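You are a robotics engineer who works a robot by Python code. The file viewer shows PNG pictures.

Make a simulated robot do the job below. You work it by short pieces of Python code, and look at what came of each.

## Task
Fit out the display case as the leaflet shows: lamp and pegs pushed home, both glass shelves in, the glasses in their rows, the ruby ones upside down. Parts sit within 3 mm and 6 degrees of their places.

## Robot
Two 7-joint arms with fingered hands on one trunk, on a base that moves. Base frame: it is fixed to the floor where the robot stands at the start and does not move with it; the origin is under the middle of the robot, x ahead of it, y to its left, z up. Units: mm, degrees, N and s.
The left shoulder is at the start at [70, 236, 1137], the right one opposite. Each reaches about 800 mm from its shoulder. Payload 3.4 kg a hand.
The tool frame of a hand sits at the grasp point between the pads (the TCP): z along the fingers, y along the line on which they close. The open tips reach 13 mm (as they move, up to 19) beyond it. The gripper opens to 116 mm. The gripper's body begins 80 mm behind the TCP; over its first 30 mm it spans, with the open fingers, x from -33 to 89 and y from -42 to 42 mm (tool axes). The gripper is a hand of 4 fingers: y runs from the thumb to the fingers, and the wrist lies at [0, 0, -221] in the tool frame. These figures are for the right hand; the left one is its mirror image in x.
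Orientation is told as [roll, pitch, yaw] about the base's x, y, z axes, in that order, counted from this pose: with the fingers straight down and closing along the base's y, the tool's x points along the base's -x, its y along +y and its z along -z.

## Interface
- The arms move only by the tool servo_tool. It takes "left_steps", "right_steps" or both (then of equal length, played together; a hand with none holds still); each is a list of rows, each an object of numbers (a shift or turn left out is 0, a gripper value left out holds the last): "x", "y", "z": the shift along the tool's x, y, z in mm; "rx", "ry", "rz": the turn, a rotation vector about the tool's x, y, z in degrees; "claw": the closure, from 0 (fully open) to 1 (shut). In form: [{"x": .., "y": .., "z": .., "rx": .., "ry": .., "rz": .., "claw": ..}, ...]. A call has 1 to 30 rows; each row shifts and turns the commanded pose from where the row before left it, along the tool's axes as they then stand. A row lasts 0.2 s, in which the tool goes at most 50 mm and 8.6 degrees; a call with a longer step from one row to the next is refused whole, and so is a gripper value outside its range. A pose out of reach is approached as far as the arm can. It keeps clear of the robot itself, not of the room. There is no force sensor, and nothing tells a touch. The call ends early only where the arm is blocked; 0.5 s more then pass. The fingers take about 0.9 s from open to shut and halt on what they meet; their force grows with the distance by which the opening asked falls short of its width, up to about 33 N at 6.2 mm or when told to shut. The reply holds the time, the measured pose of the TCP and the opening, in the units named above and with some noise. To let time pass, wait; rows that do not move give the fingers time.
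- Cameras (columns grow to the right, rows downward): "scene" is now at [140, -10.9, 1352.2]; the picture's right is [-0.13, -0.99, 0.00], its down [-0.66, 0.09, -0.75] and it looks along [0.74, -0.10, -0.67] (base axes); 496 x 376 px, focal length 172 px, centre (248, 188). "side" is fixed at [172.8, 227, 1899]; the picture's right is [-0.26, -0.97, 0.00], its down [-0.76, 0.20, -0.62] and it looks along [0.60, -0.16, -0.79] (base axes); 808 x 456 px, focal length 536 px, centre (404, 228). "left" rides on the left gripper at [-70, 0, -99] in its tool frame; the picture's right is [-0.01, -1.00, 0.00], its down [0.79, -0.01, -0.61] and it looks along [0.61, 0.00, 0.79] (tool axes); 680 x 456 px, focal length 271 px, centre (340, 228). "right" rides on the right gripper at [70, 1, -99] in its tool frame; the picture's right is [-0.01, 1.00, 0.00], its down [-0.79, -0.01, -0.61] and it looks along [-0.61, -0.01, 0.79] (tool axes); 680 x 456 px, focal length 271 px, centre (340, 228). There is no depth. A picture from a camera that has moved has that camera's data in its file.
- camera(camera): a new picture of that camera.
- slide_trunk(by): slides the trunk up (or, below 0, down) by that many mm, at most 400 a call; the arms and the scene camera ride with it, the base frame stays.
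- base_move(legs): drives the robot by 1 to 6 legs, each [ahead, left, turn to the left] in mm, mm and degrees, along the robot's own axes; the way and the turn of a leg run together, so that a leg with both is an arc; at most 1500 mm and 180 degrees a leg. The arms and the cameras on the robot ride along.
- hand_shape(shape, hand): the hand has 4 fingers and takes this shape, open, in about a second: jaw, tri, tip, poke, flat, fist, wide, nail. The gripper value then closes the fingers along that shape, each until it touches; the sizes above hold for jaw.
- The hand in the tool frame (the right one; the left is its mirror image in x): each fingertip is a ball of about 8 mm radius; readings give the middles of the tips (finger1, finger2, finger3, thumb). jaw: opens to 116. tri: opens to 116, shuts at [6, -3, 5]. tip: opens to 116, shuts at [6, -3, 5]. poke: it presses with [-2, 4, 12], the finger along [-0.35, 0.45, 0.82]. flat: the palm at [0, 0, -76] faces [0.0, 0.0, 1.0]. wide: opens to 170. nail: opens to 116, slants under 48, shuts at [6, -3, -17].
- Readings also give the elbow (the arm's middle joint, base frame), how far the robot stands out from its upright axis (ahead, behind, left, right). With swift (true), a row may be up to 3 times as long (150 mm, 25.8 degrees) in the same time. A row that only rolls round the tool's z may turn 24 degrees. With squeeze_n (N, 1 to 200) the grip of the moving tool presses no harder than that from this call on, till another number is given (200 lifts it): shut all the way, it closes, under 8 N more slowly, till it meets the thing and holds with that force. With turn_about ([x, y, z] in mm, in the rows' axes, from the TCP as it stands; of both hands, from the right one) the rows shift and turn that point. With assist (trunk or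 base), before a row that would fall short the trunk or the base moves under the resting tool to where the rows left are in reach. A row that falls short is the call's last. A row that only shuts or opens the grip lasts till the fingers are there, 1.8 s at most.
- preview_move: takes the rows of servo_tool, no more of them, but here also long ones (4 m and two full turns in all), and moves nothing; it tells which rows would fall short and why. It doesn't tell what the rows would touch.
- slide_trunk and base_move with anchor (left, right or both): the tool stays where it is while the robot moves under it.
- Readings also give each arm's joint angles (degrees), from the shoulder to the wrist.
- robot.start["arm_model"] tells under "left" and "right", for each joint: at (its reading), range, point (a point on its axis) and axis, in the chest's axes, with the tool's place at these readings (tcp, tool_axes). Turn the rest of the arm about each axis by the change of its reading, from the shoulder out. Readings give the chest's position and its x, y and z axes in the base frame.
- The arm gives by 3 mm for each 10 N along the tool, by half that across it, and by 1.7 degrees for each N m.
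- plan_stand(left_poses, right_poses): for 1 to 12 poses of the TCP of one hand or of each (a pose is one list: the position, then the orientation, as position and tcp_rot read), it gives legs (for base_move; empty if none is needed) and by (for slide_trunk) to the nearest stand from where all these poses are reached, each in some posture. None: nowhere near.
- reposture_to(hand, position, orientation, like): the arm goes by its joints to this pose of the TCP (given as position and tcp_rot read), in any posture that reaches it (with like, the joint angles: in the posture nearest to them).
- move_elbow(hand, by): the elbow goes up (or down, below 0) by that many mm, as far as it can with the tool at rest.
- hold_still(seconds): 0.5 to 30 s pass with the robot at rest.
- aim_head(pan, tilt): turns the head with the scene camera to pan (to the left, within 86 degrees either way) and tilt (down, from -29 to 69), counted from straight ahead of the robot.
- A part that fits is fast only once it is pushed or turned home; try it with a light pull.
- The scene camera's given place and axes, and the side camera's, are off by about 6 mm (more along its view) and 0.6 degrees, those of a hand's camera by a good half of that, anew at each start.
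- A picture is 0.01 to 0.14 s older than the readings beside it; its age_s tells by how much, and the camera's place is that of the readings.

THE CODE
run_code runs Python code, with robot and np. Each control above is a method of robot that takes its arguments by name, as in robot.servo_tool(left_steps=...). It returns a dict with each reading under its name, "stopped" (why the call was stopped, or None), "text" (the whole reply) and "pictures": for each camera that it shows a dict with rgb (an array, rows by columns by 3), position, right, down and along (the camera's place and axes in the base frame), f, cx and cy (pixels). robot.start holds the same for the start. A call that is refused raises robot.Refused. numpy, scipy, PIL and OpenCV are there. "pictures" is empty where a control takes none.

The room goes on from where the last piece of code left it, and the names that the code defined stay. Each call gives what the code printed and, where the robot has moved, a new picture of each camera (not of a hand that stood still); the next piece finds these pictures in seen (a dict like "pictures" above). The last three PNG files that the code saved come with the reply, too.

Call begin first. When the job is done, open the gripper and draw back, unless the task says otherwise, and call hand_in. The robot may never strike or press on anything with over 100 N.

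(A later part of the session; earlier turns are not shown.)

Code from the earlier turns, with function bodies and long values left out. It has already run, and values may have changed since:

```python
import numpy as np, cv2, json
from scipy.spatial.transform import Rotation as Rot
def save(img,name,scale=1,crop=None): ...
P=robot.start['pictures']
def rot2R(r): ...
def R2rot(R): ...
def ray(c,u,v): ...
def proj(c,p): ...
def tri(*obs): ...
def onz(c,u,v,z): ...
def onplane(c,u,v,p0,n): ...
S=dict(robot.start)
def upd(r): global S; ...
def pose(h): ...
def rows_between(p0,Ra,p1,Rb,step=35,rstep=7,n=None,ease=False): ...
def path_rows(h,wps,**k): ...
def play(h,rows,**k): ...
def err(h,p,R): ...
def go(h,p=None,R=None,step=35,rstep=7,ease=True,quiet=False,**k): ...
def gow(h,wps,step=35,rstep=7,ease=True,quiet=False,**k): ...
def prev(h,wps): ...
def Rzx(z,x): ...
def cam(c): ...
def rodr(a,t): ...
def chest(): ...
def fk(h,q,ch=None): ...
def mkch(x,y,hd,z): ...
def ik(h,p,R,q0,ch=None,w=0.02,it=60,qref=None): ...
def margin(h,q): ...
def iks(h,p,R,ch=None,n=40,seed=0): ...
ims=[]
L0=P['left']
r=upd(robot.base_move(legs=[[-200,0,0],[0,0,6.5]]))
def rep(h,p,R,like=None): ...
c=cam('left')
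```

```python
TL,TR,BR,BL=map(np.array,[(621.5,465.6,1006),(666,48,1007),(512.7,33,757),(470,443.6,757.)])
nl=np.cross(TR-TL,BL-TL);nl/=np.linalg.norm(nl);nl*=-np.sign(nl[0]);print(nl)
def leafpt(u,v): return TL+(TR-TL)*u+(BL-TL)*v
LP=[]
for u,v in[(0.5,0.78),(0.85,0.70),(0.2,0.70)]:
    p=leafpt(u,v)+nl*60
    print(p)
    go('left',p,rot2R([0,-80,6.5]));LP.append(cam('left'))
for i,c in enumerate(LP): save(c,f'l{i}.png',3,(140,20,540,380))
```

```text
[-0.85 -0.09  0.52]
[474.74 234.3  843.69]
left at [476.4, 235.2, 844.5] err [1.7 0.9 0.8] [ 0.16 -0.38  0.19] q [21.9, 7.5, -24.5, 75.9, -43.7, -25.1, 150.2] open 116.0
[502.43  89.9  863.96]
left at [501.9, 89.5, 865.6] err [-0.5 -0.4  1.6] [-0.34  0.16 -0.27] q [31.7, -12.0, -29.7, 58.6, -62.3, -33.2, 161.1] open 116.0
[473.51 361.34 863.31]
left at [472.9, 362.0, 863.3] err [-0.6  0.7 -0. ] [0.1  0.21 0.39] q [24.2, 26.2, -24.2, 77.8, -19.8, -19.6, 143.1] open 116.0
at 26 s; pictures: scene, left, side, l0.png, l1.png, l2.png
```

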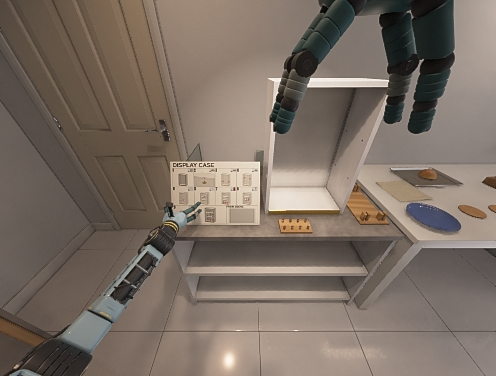

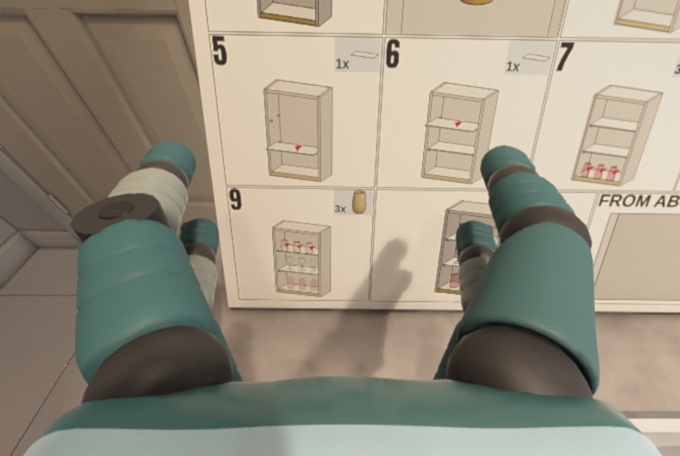

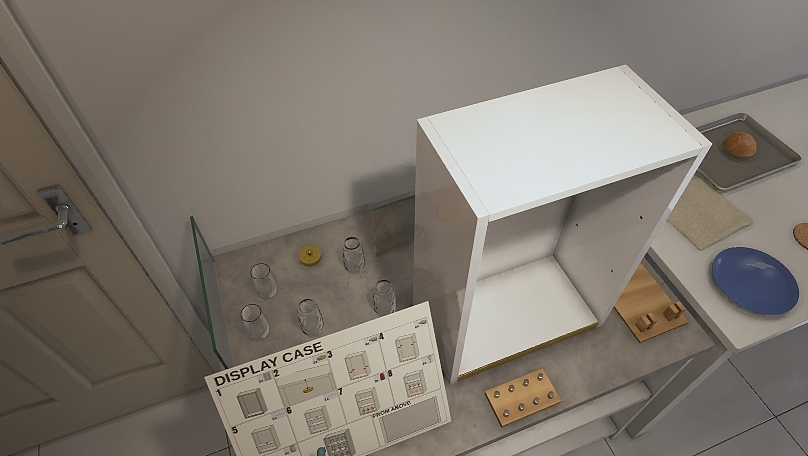

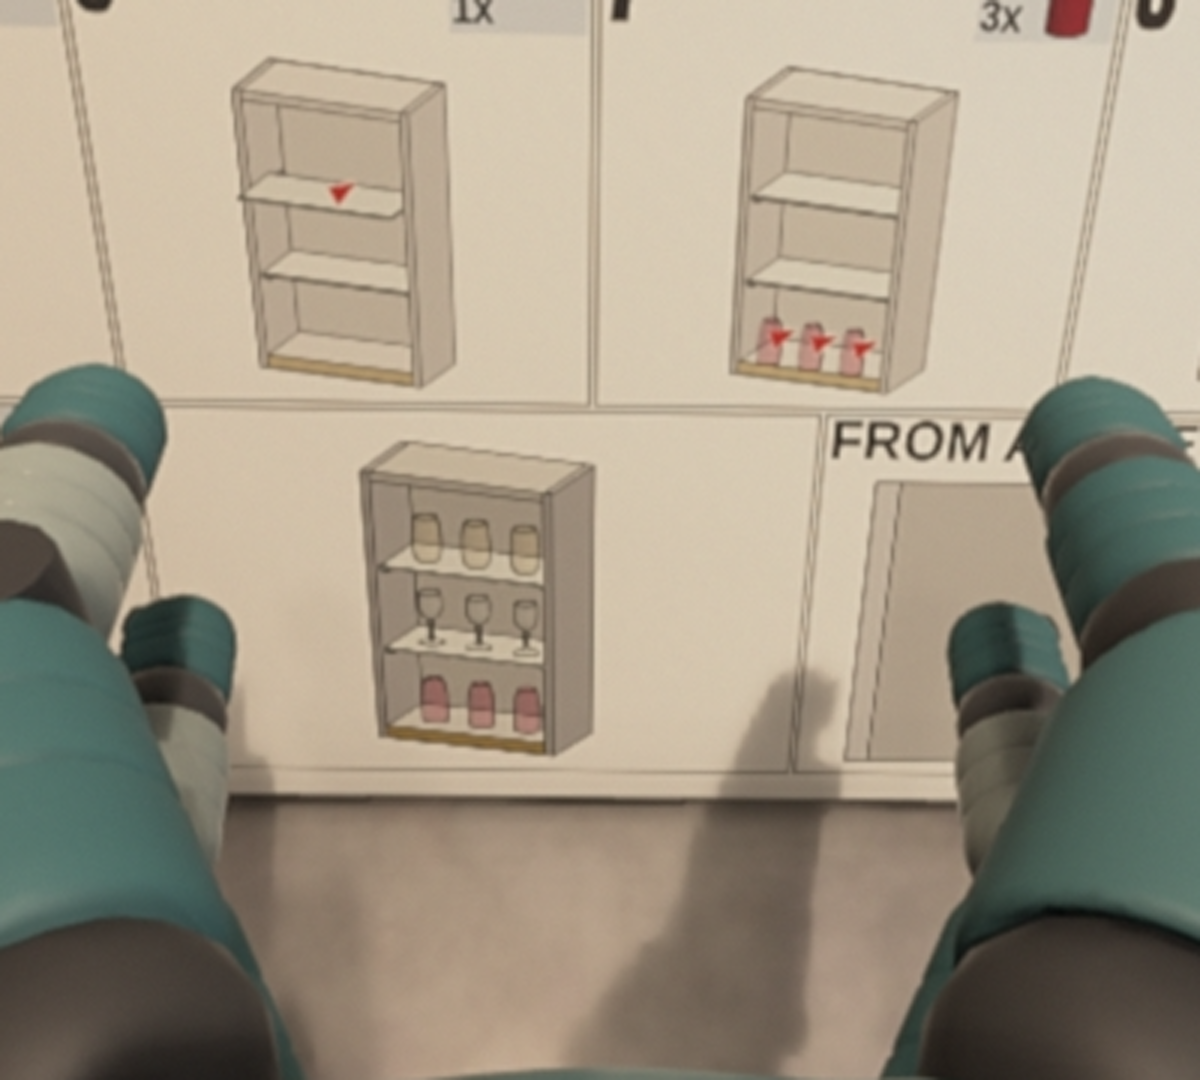

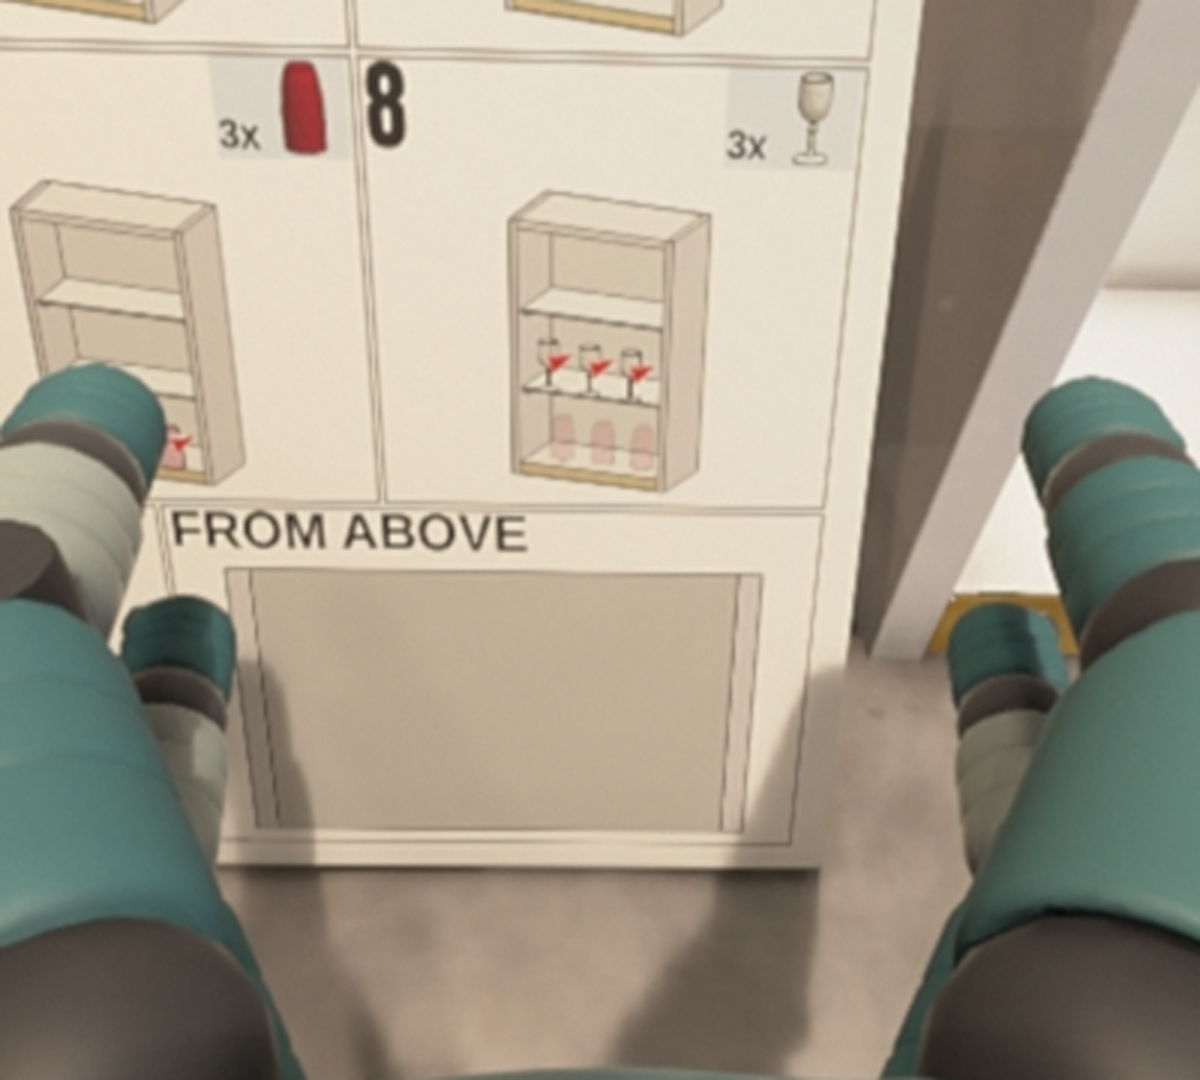

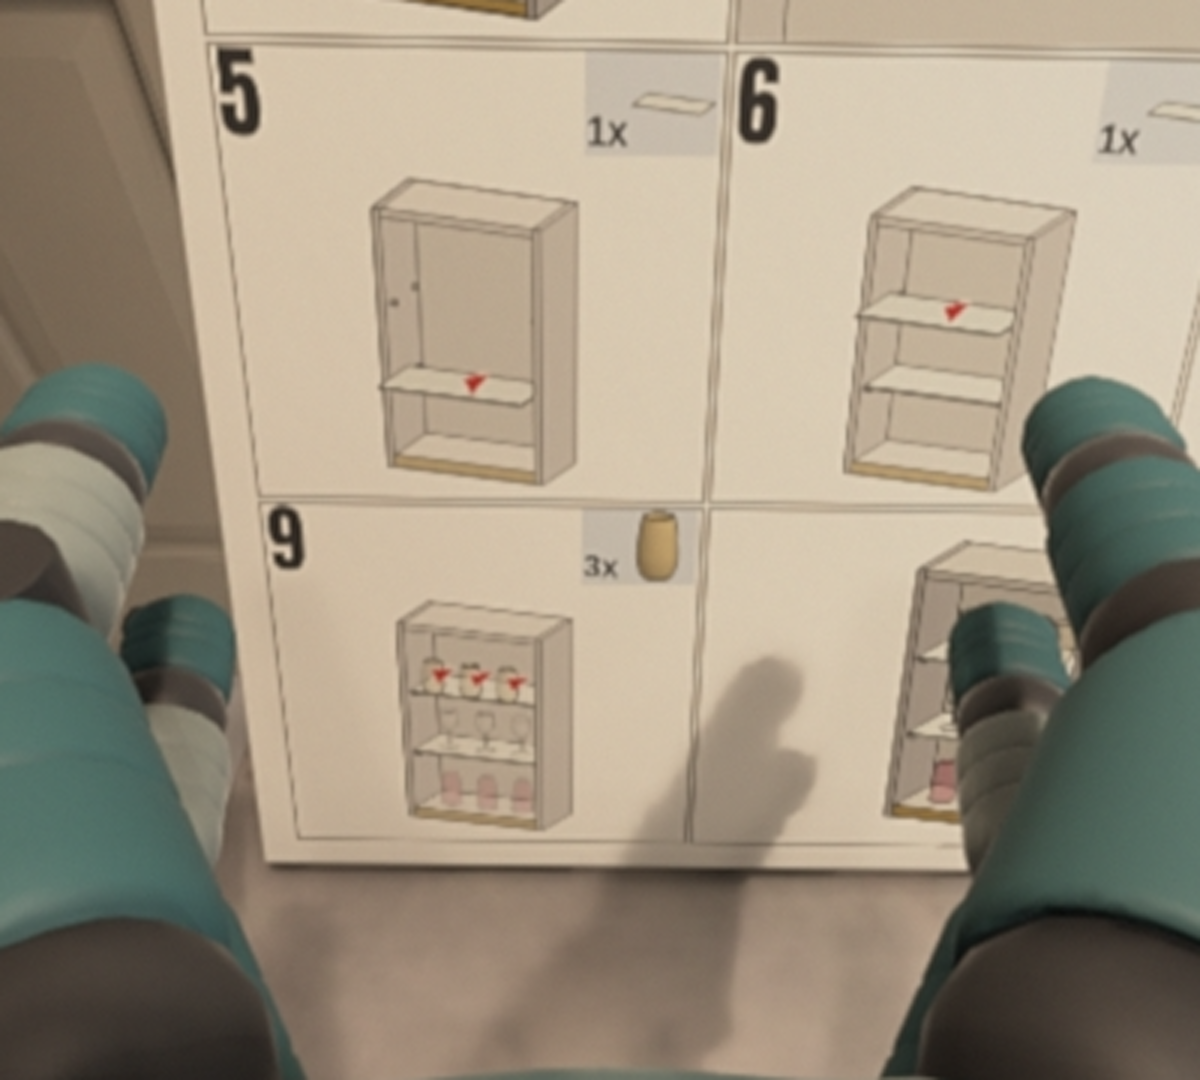

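```python
LP2=[]
go('left',leafpt(0.48,0.86)+nl*45+[0,0,8],rot2R([0,-72,6.5]));LP2.append(cam('left'))
for u,v in[(0.38,0.38),(0.75,0.38)]:
    go('left',leafpt(u,v)+nl*40,rot2R([0,-85,6.5]));LP2.append(cam('left'))
save(LP2[0],'l0.png',7,(270,130,410,290))
save(LP2[1],'l1.png',3,(140,20,540,300))
save(LP2[2],'l2.png',3,(140,20,540,300))
```

```text
left at [476.3, 240.9, 823.5] err [ 1.9 -1.3 -0.4] [ 0.17 -0.18  0.08] q [25.4, 12.8, -30.6, 76.3, -26.5, -32.4, 142.7] open 116.0
left at [544.8, 295.9, 931.6] err [-2.1  0.9 -1.1] [-0.26  0.07 -0.19] q [38.9, 12.7, -25.4, 64.5, -29.0, -20.0, 144.3] open 116.0
left at [565.6, 144.0, 933.7] err [2.2 3.5 0.6] [-0.13  0.09 -0.29] q [44.7, -11.0, -22.3, 47.9, -63.0, -24.9, 161.6] open 116.0
at 33 s; pictures: scene, left, side, l0.png, l1.png, l2.png
```

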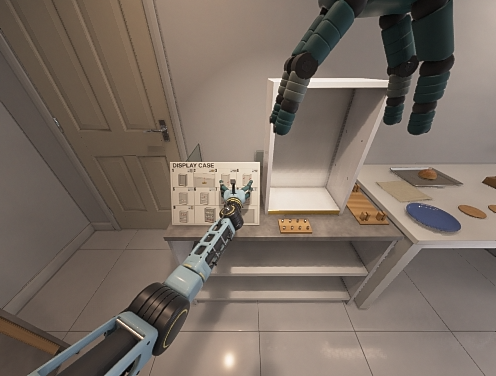

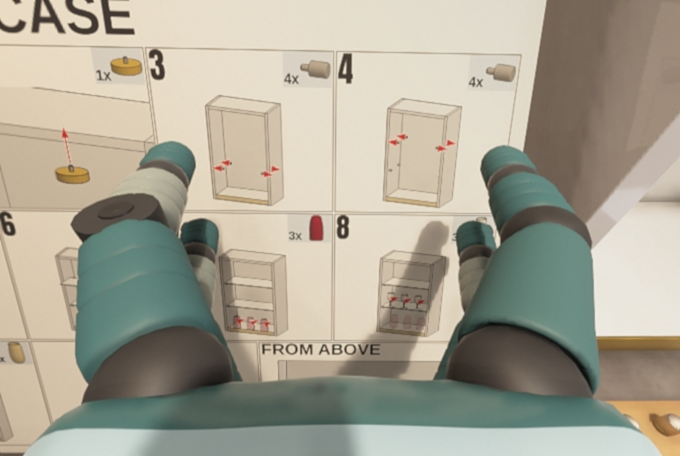

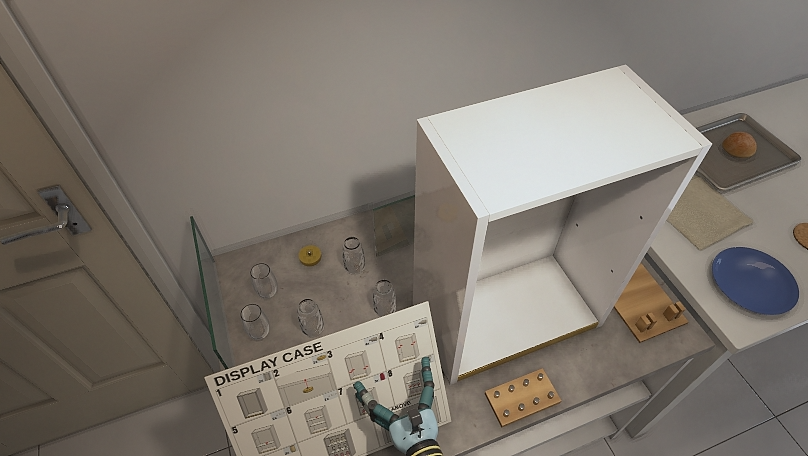

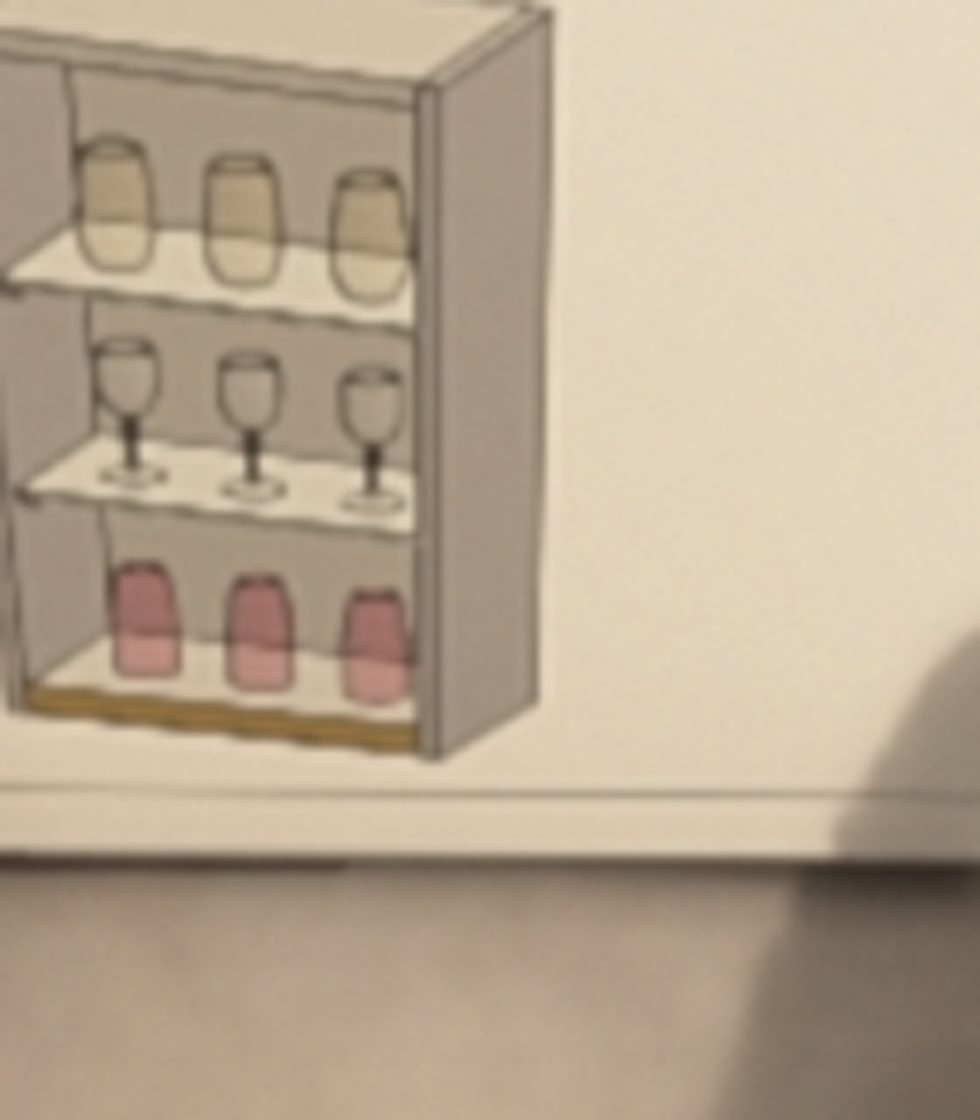

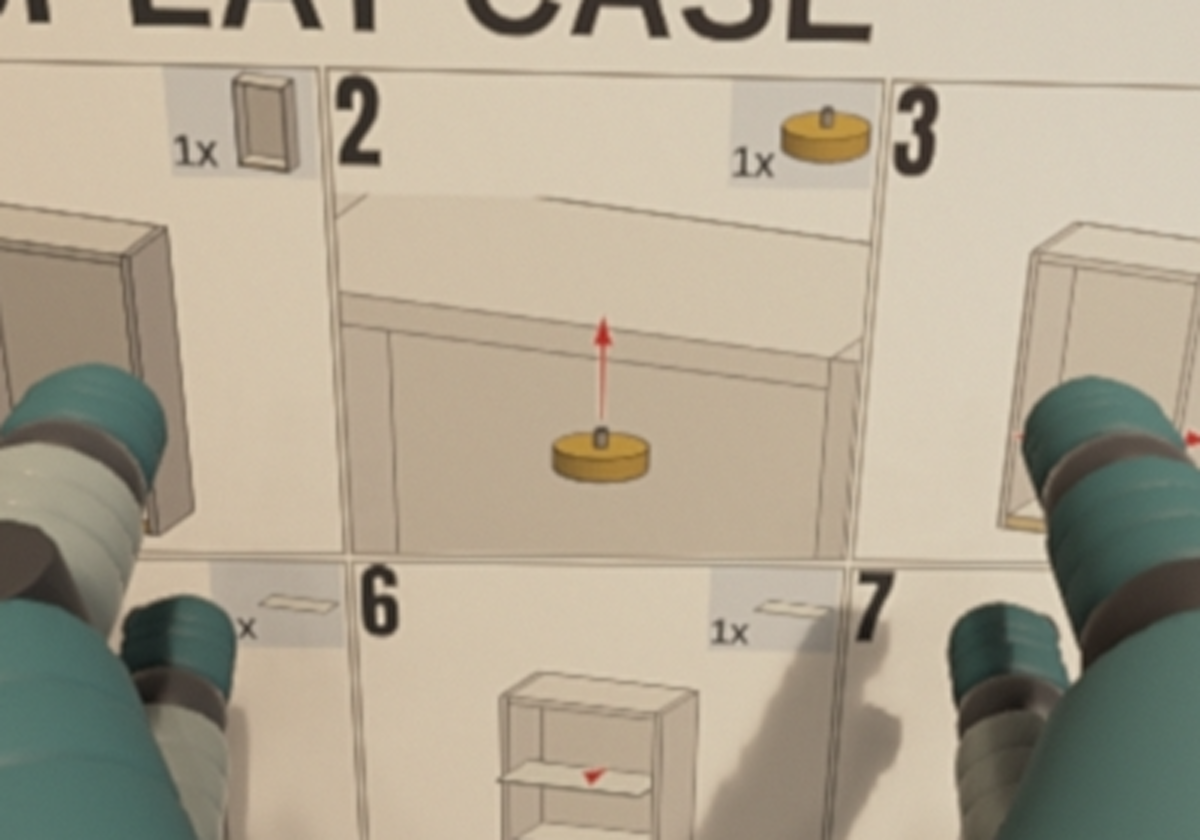

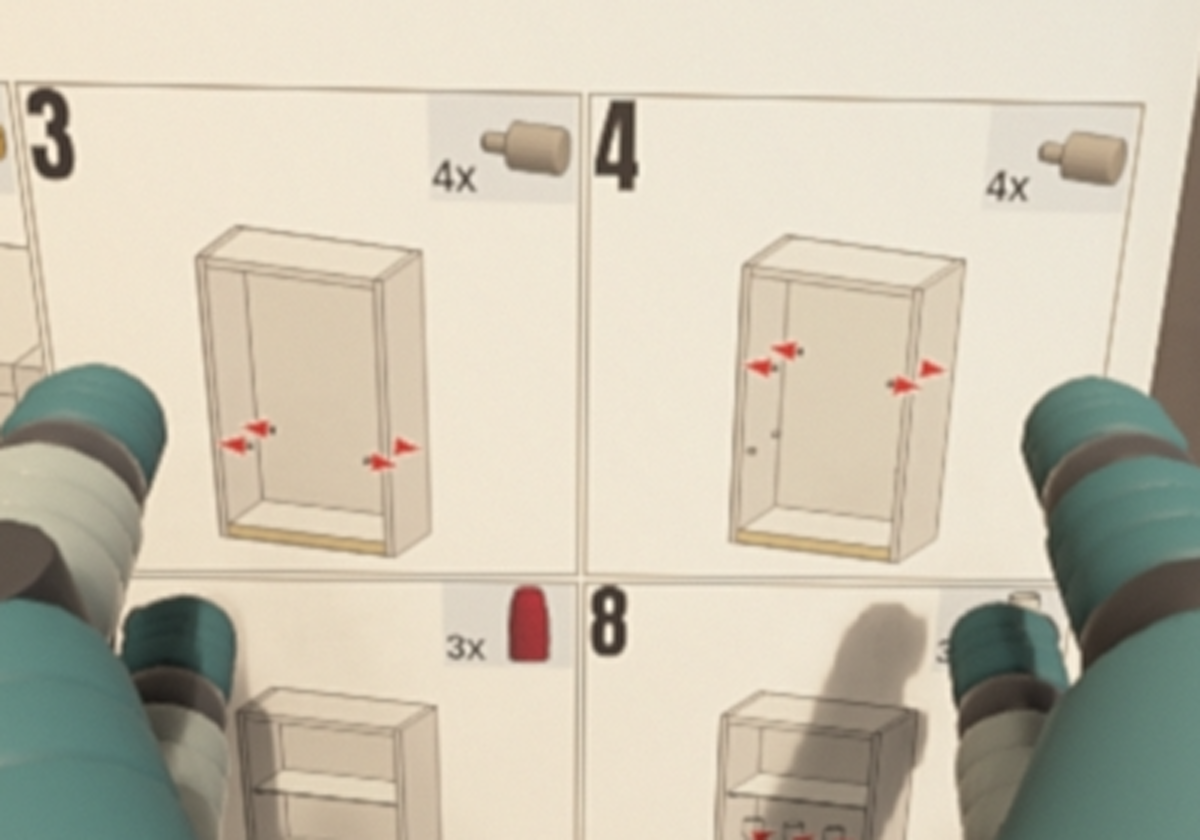

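```python
YAW=6.5
def Rh(h,down=0,yaw=0,roll=0):
    # fingers along furniture-x turned by yaw (left +), tilted down; camera on top; roll about the fingers (clockwise seen from behind +)
    R=rot2R([0,-90+down,YAW+yaw])
    if h=='right': R=R@Rot.from_euler('z',180,degrees=True).as_matrix()
    return R@Rot.from_euler('z',roll,degrees=True).as_matrix()
gow('left',[([430,250,1000],Rh('left',5)),([400,260,1180],Rh('left',15))])
rep('right',[380,-230,1080],Rh('right',5),[25,25,-30,110,-15,-50,130])
r=upd(robot.slide_trunk(by=200))
r=upd(robot.base_move(legs=[[180,0,0]]));print(r['text'])
```

```text
left at [396.5, 257.2, 1180.9] err [-3.5 -2.8  0.9] [ 0.21 -0.28  0.18] q [48.7, 14.2, -17.6, 115.4, 4.1, -85.8, 111.7] open 116.0
right at [380.5, -230.4, 1079.7] err [ 0.5 -0.4 -0.3] [0.06 0.01 0.1 ] q [-23.4, 102.8, 12.5, 136.4, -7.2, -50.7, -162.8]
t: 47.9
left_position: [574.3, 276.0, 1381.4]
left_tcp_rot: [0.8, -75.1, 5.9]
left_opening: 116.0
left_shape: jaw
left_fingertips: [[-18.6, 66.6, 4.9], [18.5, 65.8, 6.0], [18.6, -66.1, 4.6], [-19.4, -66.3, 4.7]]
left_joint angles: [48.7, 14.6, -18.0, 115.5, 4.3, -85.8, 112.2]
left_elbow: [229.7, 347.9, 1181.1]
right_position: [558.6, -208.8, 1280.5]
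right_tcp_rot: [-1.1, 85.0, -174.5]
right_opening: 116.2
right_shape: jaw
right_fingertips: [[19.2, 66.1, 5.1], [-19.2, 66.3, 4.8], [-19.1, -65.8, 5.1], [19.0, -66.4, 4.2]]
right_joint angles: [-23.9, 102.2, 12.9, 136.6, -7.3, -50.8, -163.3]
right_elbow: [155.0, -463.5, 1383.0]
trunk travel left (down, up): [-843.0, 97.0]
robot x, y, heading: [-23.3, 22.1, 7.0]
stands out: [646.0, 263.0, 358.0, 575.0]
chest position: [-21.3, 20.2, 1337.3]
chest axes: [[0.9931, 0.1173, -0.0016], [-0.1173, 0.9931, 0.0008], [0.0017, -0.0006, 1.0]]
head pan, tilt: [0.1, 34.9]
at 48 s; pictures: scene, right, left, side
```

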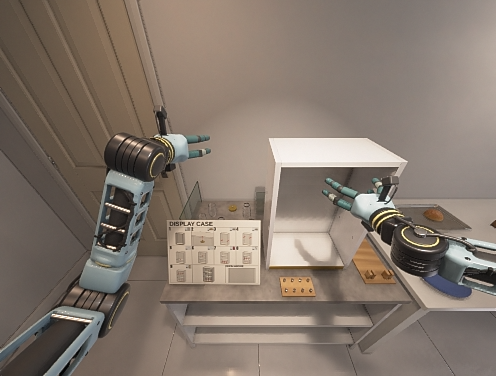

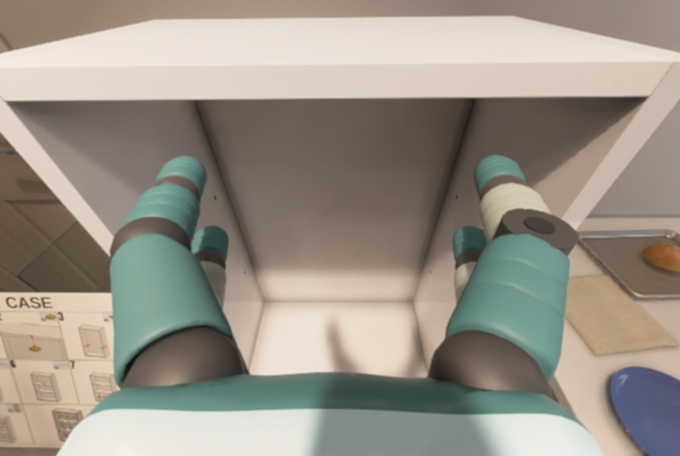

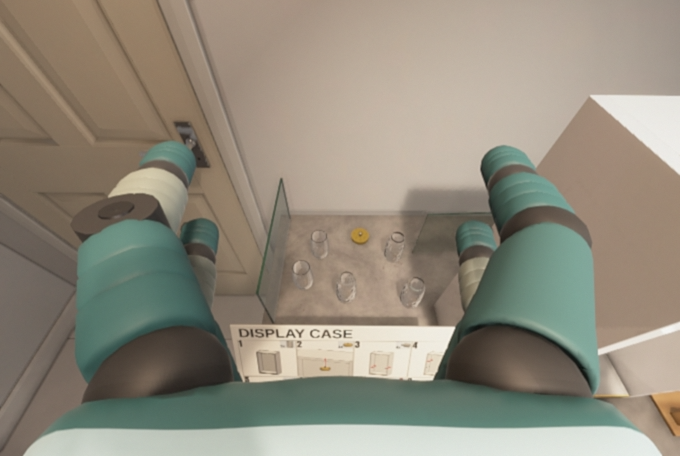

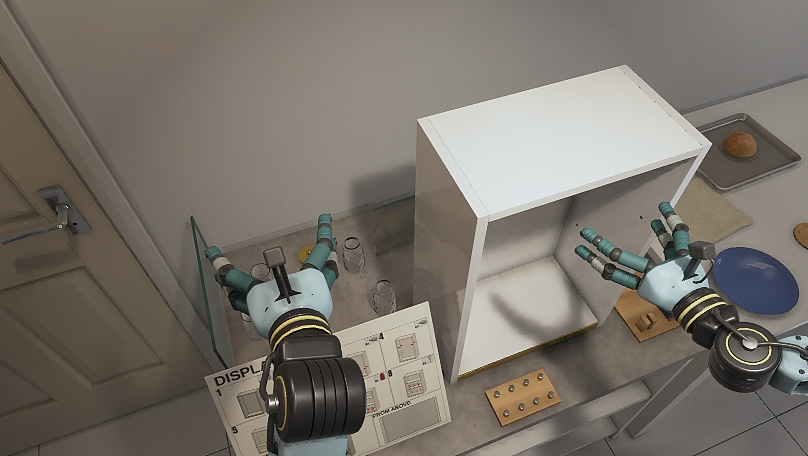

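```python
c1=seen['left']
go('right',[470,-260,1150],Rh('right',25))
go('left',[760,290,1200],Rh('left',45))
c2=cam('left');save(c2,'a.png',2)
```

```text
right at [489.7, -249.7, 1176.0] err [19.7 10.3 26. ] [ 0.79 -4.04  0.23] q [2.7, 115.5, -32.2, 144.0, -15.4, -44.7, -147.0] open 116.2
left at [758.4, 289.3, 1204.2] err [-1.6 -0.7  4.2] [ 0.28 -0.57  0.21] q [84.8, -3.5, -18.3, 15.0, 10.7, -53.9, 100.0] open 116.0
at 52 s; pictures: scene, right, left, side, a.png
```

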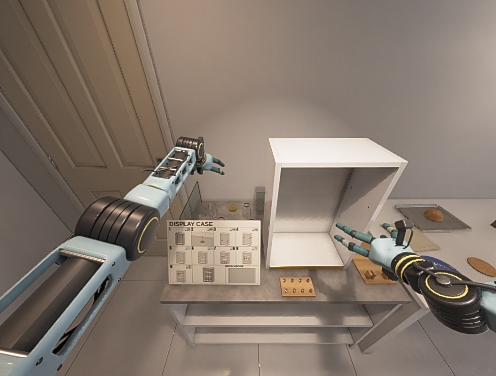

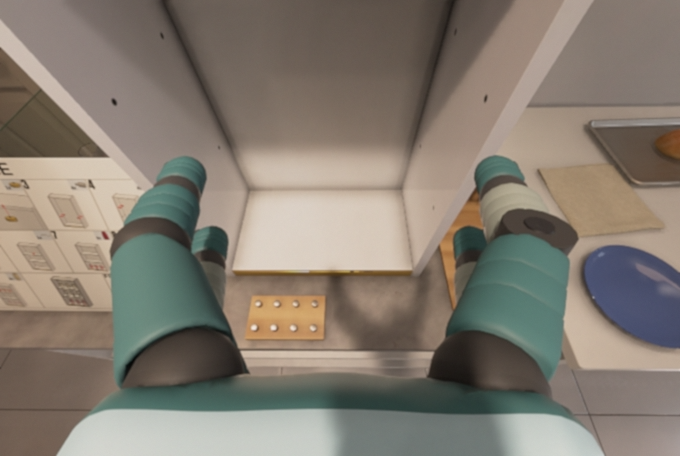

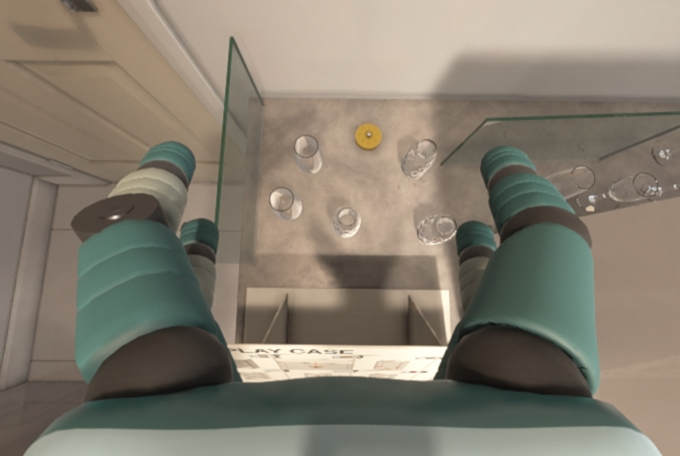

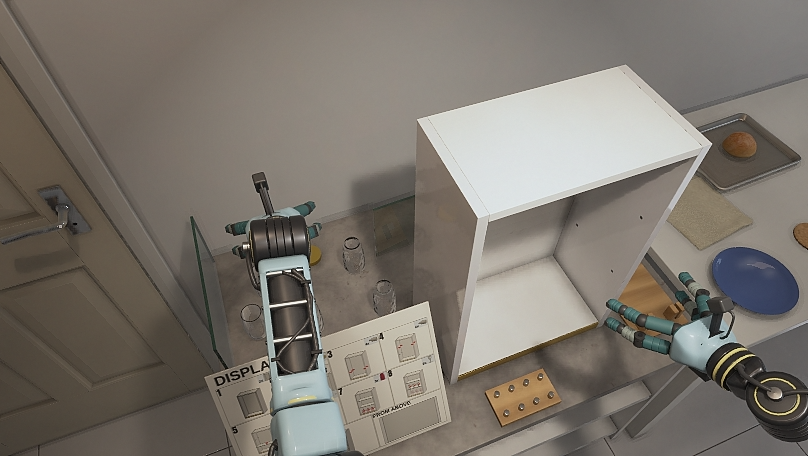

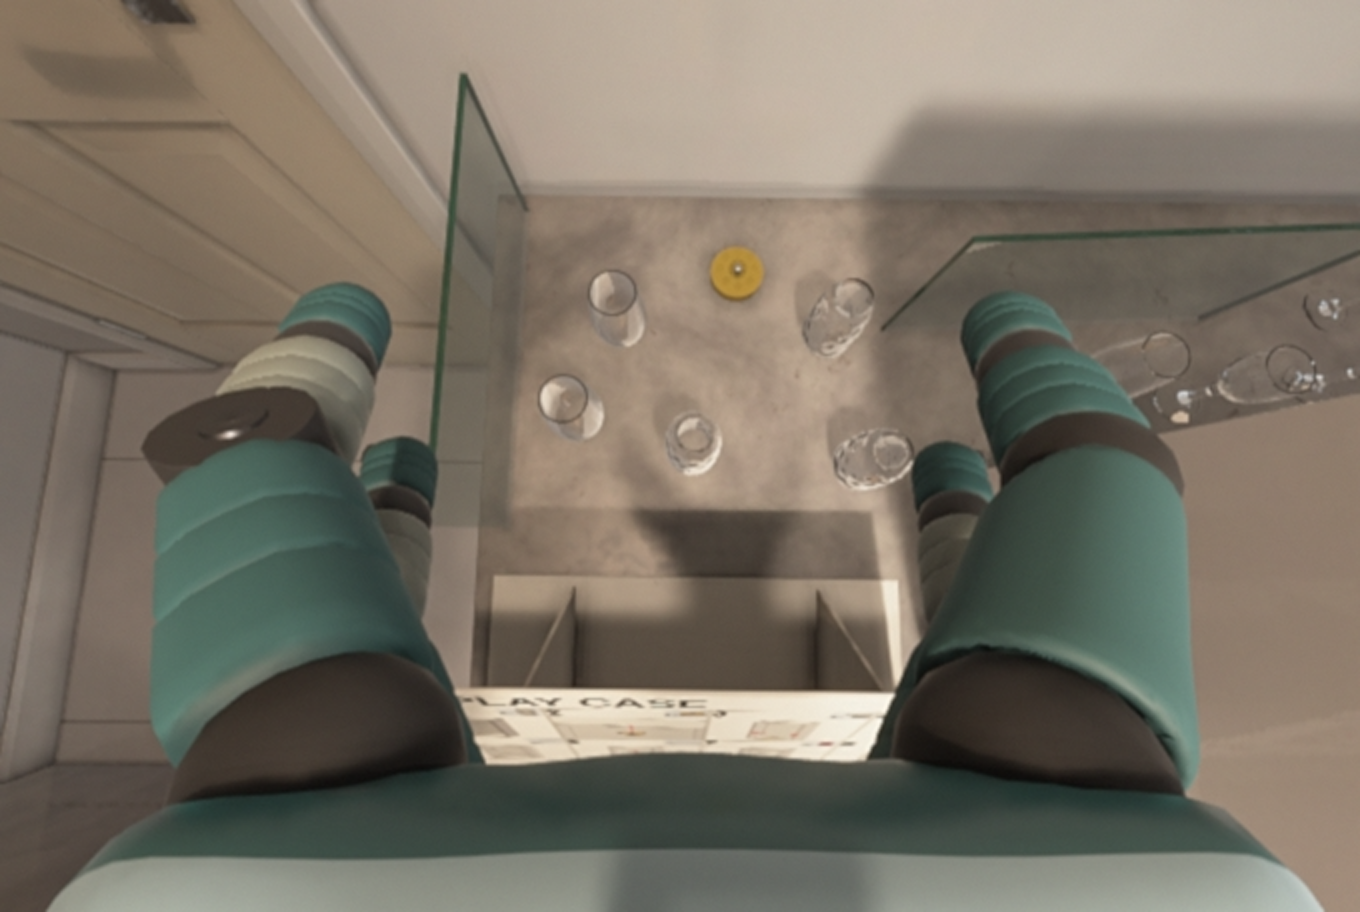

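```python
RW=Rot.from_euler('z',YAW,degrees=True).as_matrix()
def toW(p): return (np.array(p,float)@RW).round(1)
def frW(p): return np.array(p,float)@RW.T
r2=seen['right'];s2=seen['scene'];sd=P['side']
def T(*o):
    p,e=tri(*o);return toW(p),e
print('lamp pin',T((c2,368.7,134.5),(c1,360,234),(sd,309.5,253)))
print('shelfA top far',T((c2,231.5,37),(c1,281.5,178),(sd,192,216.5)))
print('shelfA top near',T((c1,257,292),(sd,214,350)))
print('shelfA bot far',T((c2,262.5,104),(c1,290,219),(sd,214,261)))
print('shelfB top left',T((c2,487,119.5),(c1,427,213),(sd,373,208)))
print('shelfB bot left',T((c2,441.5,164),(sd,376,256)))
print('amber1 rim',T((c2,306,146),(c1,319,236),(sd,260.5,271)))
print('amber2 rim',T((c2,281.5,199),(c1,301,268),(sd,251,313)))
print('ruby1',T((c2,426.5,148),(c1,397,237),(sd,351.5,243)))
print('ruby2',T((c2,347,216),(c1,346,278),(sd,307.5,305)))
print('ruby3',T((c2,445,225),(c1,417,285),(sd,384,286)))
for n,uv in dict(wallL=(250,97),wallR=(600,102),leafbaseL=(247,288),leafbaseR=(449,290),tabL=(240,250),foot1=(590,201),foot2=(664,155),foot3=(652,190),shB=(600,159)).items(): print(n,toW(onz(c2,*uv,750)))
for n,uv in dict(am3=(583,177),st=(646,184)).items(): print(n,toW(onz(c2,*uv,850)))
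for n,uv in dict(FL=(161,301),FR=(411,303)).items(): print(n,toW(onz(s2,*uv,750)))
for n,uv in dict(FL=(478,219),FR=(711,145),BL=(417,120),BR=(626,65)).items(): print(n,toW(onz(sd,*uv,1338)))
print(toW([*S['robot x, y, heading'][:2],0]))
```

```text
lamp pin (array([1064.5,  140. ,  737. ]), [[-1.2, 0.2], [0.7, 1.8], [-0.7, -2.4]])
shelfA top far (array([1118.4,  379.1,  937.5]), [[-1.1, 3.3], [0.9, 1.3], [-1.0, -3.2]])
shelfA top near (array([785.2, 396.4, 888.1]), [[1.2, 1.8], [-2.0, -1.4]])
shelfA bot far (array([1141. ,  387. ,  724.9]), [[0.7, 1.8], [0.7, 0.9], [-2.2, -2.1]])
shelfB top left (array([987.5, -20.1, 936.9]), [[-0.9, 0.5], [1.1, 1.9], [-1.5, -2.1]])
shelfB bot left (array([999.1, -28.8, 719.9]), [[-2.1, 1.6], [1.0, -1.8]])
amber1 rim (array([1001.4,  271.2,  809.7]), [[-0.2, 0.1], [0.6, 2.0], [-1.4, -2.2]])
amber2 rim (array([893.2, 315.6, 808.5]), [[-0.1, -0.3], [0.5, 1.7], [-1.1, -1.5]])
ruby1 (array([991.6,  38.6, 824.1]), [[-1.9, 0.9], [1.0, 1.6], [-0.5, -2.6]])
ruby2 (array([859.5, 189.4, 818.2]), [[-0.7, -0.4], [1.2, 1.6], [-1.2, -1.1]])
ruby3 (array([843.4,   4.6, 817.3]), [[-0.9, 0.1], [0.3, 0.9], [0.0, -1.2]])
wallL [1146.6  410.5  750. ]
wallR [1144.4 -392.8  750. ]
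leafbaseL [718.1 391.7 750. ]
leafbaseR [718.4 -25.8 750. ]
tabL [796.3 411.2 750. ]
foot1 [ 910.7 -341.3  750. ]
foot2 [1017.9 -519.6  750. ]
foot3 [ 937.  -480.2  750. ]
shB [1006.8 -375.3  750. ]
am3 [ 929.4 -239.1  850. ]
st [ 917.6 -351.9  850. ]
FL [446.6 395.1 750. ]
FR [ 444.6 -660.4  750. ]
FL [ 584.   -51.8 1338. ]
FR [ 585.6 -443.8 1338. ]
BL [ 800.   -51.1 1338. ]
BR [ 801.4 -445.2 1338. ]
[-20.6  24.6   0. ]
at 52 s; pictures: none, as the robot has not moved
```

```python
def gow_(h,wps,**k): return gow(h,[(None if p is None else frW(p),R) for p,R in wps],**k)
def g(h,p=None,R=None,**k): return go(h,None if p is None else frW(p),R,**k)
def pw(h): return toW(S[h+'_position'])
def basepose():
    x,y,hd=S['robot x, y, heading'];w=toW([x,y,0]);return np.array([w[0],w[1],hd-YAW])
def base_to(u,v,hd=0,**k):
    b=basepose();a=np.radians(b[2]);d=np.array([u-b[0],v-b[1]])
    legs=[]
    if np.linalg.norm(d)>2: legs.append([float(d[0]*np.cos(a)+d[1]*np.sin(a)),float(-d[0]*np.sin(a)+d[1]*np.cos(a)),0])
    if abs(hd-b[2])>0.7: legs.append([0,0,float(hd-b[2])])
    if legs: r=upd(robot.base_move(legs=legs,**k))
    print('base',basepose(),'stands out',S['stands out'])
def repq(h,q):
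    p,R,_,_=fk(h,q);return rep(h,p,R,q)
g('left',[620,210,1250],Rh('left',30))
base_to(-200,25)
QPARK=[-10,14,0,30,0,15,90]
print(toW(fk('right',QPARK)[0]))
try:
    repq('right',[10,40,-20,90,0,0,90])
    repq('right',QPARK)
except robot.Refused as e: print(e)
print(S['stands out'])
```

```text
left at [589.9, 281.8, 1247.4] err [-2.3  3.  -2.6] [-0.1  -0.01 -0.17] q [39.1, 15.8, -18.8, 109.9, 7.8, -84.6, 112.5] open 116.0
base [-202.4   26.7    0.1] stands out [667.0, 263.0, 364.0, 566.0]
[  59.1 -381.   605.6]
right at [470.5, -205.9, 1079.7] err [ 0.1 -0.2  1.8] [ 0.08 -0.12  0.06] q [9.4, 40.0, -19.5, 90.3, 17.3, 0.3, 72.6]
right at [101.1, -372.3, 605.9] err [-0.5 -0.6 -0.4] [-0.06  0.02  0.14] q [-10.3, 14.5, -1.5, 30.3, 2.9, 15.1, 88.6]
[667.0, 263.0, 364.0, 488.0]
at 62 s; pictures: scene, right, left, side
```

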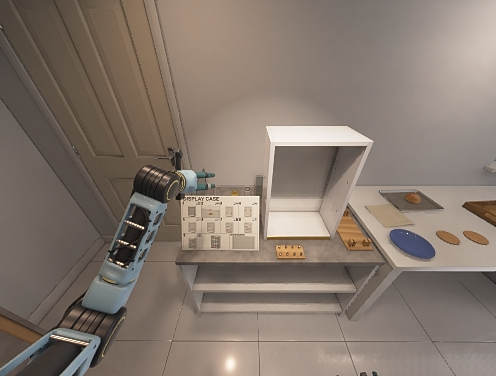

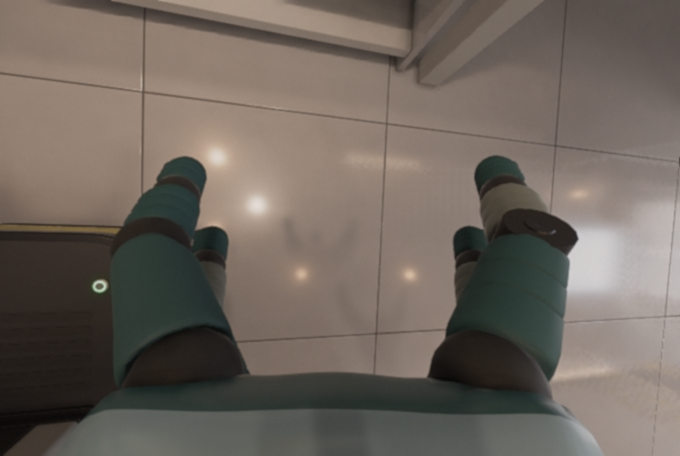

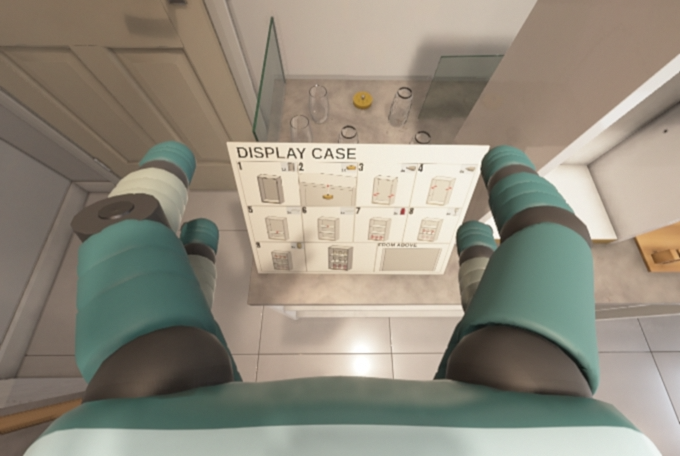

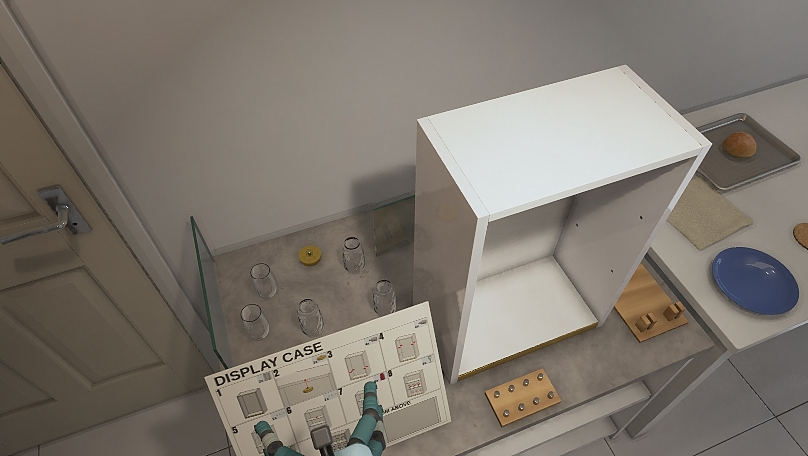

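```python
r=robot.camera(camera='left');print(r.keys());print({k:v for k,v in r['pictures']['left'].items() if k!='rgb'})
for i in range(4):
    c=cam('left');print(c['position'],np.array(c['along'])*1000)
upd(robot.slide_trunk(by=-100))
LC=toW(leafpt(0.5,0.5));print(LC)
def look_at(h,target,dist,down,yaw=0,roll=0):
    R=Rh(h,down,yaw,roll);sx=-1 if h=='left' else 1
    al=R@np.array([-sx*0.61,0,0.79]);cp=frW(target)-al*dist
    return cp-R@np.array([sx*70,0,-99]),R
CALL=[]
for dist,down,yaw,roll in[(330,10,0,0),(300,10,0,-30),(300,10,0,-60),(300,15,-20,-20),(300,25,0,0),(300,15,20,0),(280,-10,0,0),(300,5,0,25)]:
    p,R=look_at('left',LC,dist,down,yaw,roll)
    q,e=ik('left',p,R,S['left_joint angles']);print(toW(p),q,round(e,1),round(float((p-TL)@nl)))
```

```text
dict_keys(['stopped', 'text', 'taken', 'pictures'])
{'position': array([ 358.4,  258.2, 1358.3]), 'right': array([ 0.12, -0.99,  0.01]), 'down': array([-0.92, -0.11, -0.38]), 'along': array([ 0.38,  0.03, -0.92]), 'f': 271.0, 'cx': 340.0, 'cy': 228.0, 'age_s': 0.029}
[ 358.4  258.2 1358.3] [ 383.3   34.2 -923.1]
[ 358.4  258.2 1358.3] [ 383.3   34.2 -923.1]
[ 358.4  258.2 1358.3] [ 383.3   34.2 -923.1]
[ 358.4  258.2 1358.3] [ 383.3   34.2 -923.1]
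[592.2 179.9 882. ]
[ 455.8  179.9 1039.4] [ 17.89  11.22 -23.75 101.01 -23.62 -41.87 129.06] 0.0 199
[ 473.3  236.4 1002.3] [ 13.99   4.6   -8.64  94.   -12.01 -28.54 138.28] 0.0 165
[466.1 277.8 961.6] [ 10.5    1.48   1.06  89.94   5.25 -20.52 146.09] 0.0 150
[ 506.   252.4 1020.3] [ 27.48  23.74 -14.57  82.92  46.75 -31.21  91.78] 0.0 146
[ 514.9  179.9 1042.7] [ 36.99   9.32 -25.19  84.53  -4.58 -55.33 118.97] 0.0 150
[ 494.4  144.3 1026.9] [ 35.22  -2.22 -34.45  75.5  -44.99 -62.52 152.76] 0.0 159
[454.4 179.9 960. ] [ 10.08 -22.    11.48  75.15 -39.43  18.69 105.98] 0.0 158
[463.7 132.1 996.1] [ 20.38   9.16 -33.75  87.96 -48.2  -36.21 130.56] 0.0 169
at 64 s; pictures: scene, right, left, side
```

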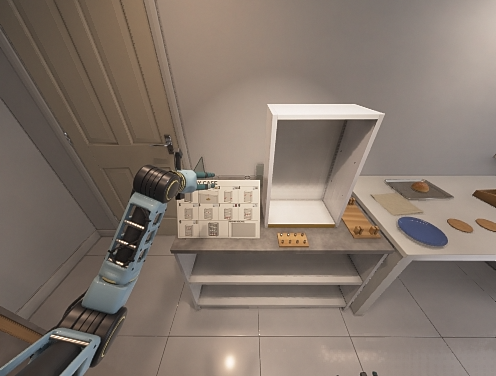

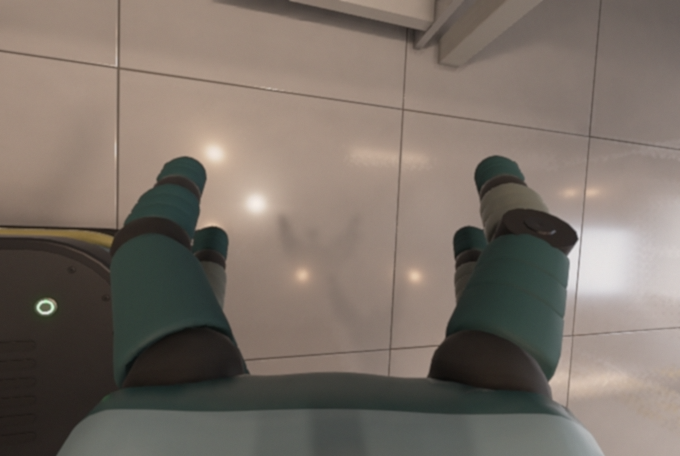

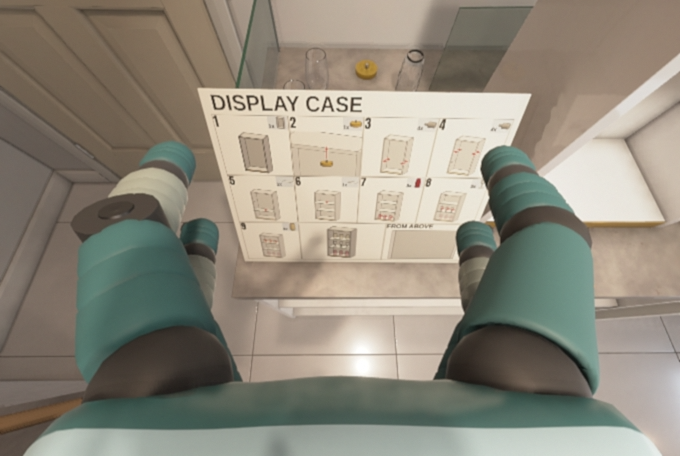

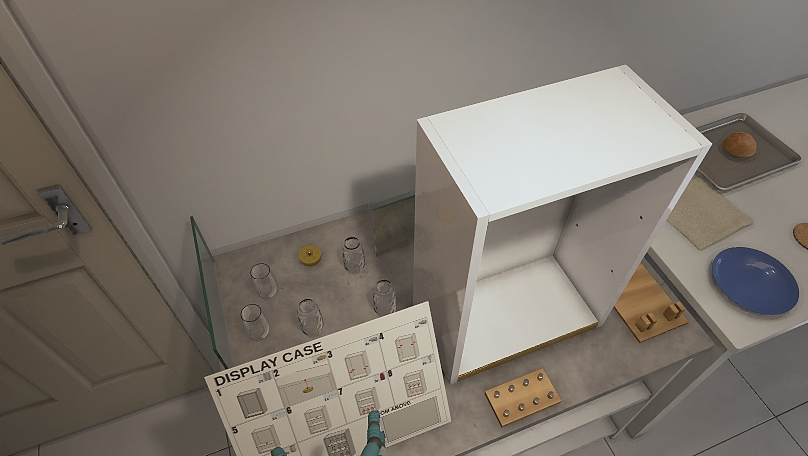

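```python
def still(t=0.5): return upd(robot.hold_still(seconds=t))
def shot(h,wait=0.5):
    if wait: still(wait)
    c=cam(h);c['tool']=pose(h) if h in('left','right') else None;return c
def camtool(c):
    p,R=c['tool'];return R.T@(c['position']-p),R.T@np.stack([c['right'],c['down'],c['along']],1)
for dist,down,yaw,roll in[(330,10,0,0),(300,10,0,-30),(300,10,0,-60),(300,15,-20,-20),(300,25,0,0),(300,15,20,0),(230,0,0,0),(280,-10,0,0),(300,5,0,25),(260,5,0,45)]:
    p,R=look_at('left',LC,dist,down,yaw,roll)
    go('left',p,R,quiet=True);e0=err('left',p,R);c=shot('left');CALL.append(c)
    print(*e0,*err('left',p,R),camtool(c)[0],camtool(c)[1][:,2]*100)
```

```text
[-1.6  0.4  0. ] [-0.03  0.1  -0.1 ] [-1.5  0.5  0.5] [-0.05  0.1  -0.1 ] [ -69.83   -1.24 -100.07] [60.58 -0.61 79.56]
[ 0.6 -0.4 -0.3] [0.08 0.02 0.  ] [ 0.7 -0.3 -0. ] [ 0.07 -0.03 -0.08] [ -68.6     1.97 -100.06] [60.7  -0.63 79.47]
[-0.3 -0.1  0.7] [0.   0.08 0.17] [-0.1 -0.   0.9] [0.   0.08 0.17] [ -66.82    3.56 -100.16] [60.7  -0.79 79.46]
[-0.8  0.3 -0.3] [-0.11 -0.11  0.08] [-0.8  0.1 -0.4] [-0.17 -0.17 -0.11] [-68.22  -0.43 -97.99] [60.7  -0.28 79.48]
[ 0.4 -0.5 -1.1] [-0.06 -0.21  0.02] [ 0.7 -0.6 -0.1] [-0.06 -0.21  0.02] [ -67.97   -0.77 -100.12] [60.84 -0.48 79.36]
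[ 1.4 -0.2 -1.6] [ 0.18 -0.02 -0.22] [ 1.4 -0.1 -1.3] [ 0.09  0.05 -0.11] [ -68.84    0.   -102.43] [60.57 -0.53 79.56]
[-1.1 -4.2  5.8] [-0.28  1.47  1.7 ] [-1.  -4.6  6.3] [-0.34  1.56  1.8 ] [ -67.76    0.23 -103.03] [60.49 -0.57 79.62]
[52.4  1.7 -1.5] [-1.61 11.38  1.68] [52.3  1.7 -1.4] [-1.61 11.38  1.78] [ -68.17    0.26 -101.7 ] [60.71 -0.55 79.45]
[-2.  -0.4 -1. ] [ 0.06 -0.07 -0.31] [-2.  -0.3 -1.1] [ 0.06 -0.07 -0.31] [ -70.13    0.46 -100.25] [60.64 -0.67 79.51]
[0.1 0.  1.1] [ 0.3  -0.05  0.13] [0.1 0.2 1.6] [ 0.2  -0.07  0.13] [-68.49  -1.3  -99.68] [60.83 -0.75 79.37]
at 87 s; pictures: scene, left, side
```

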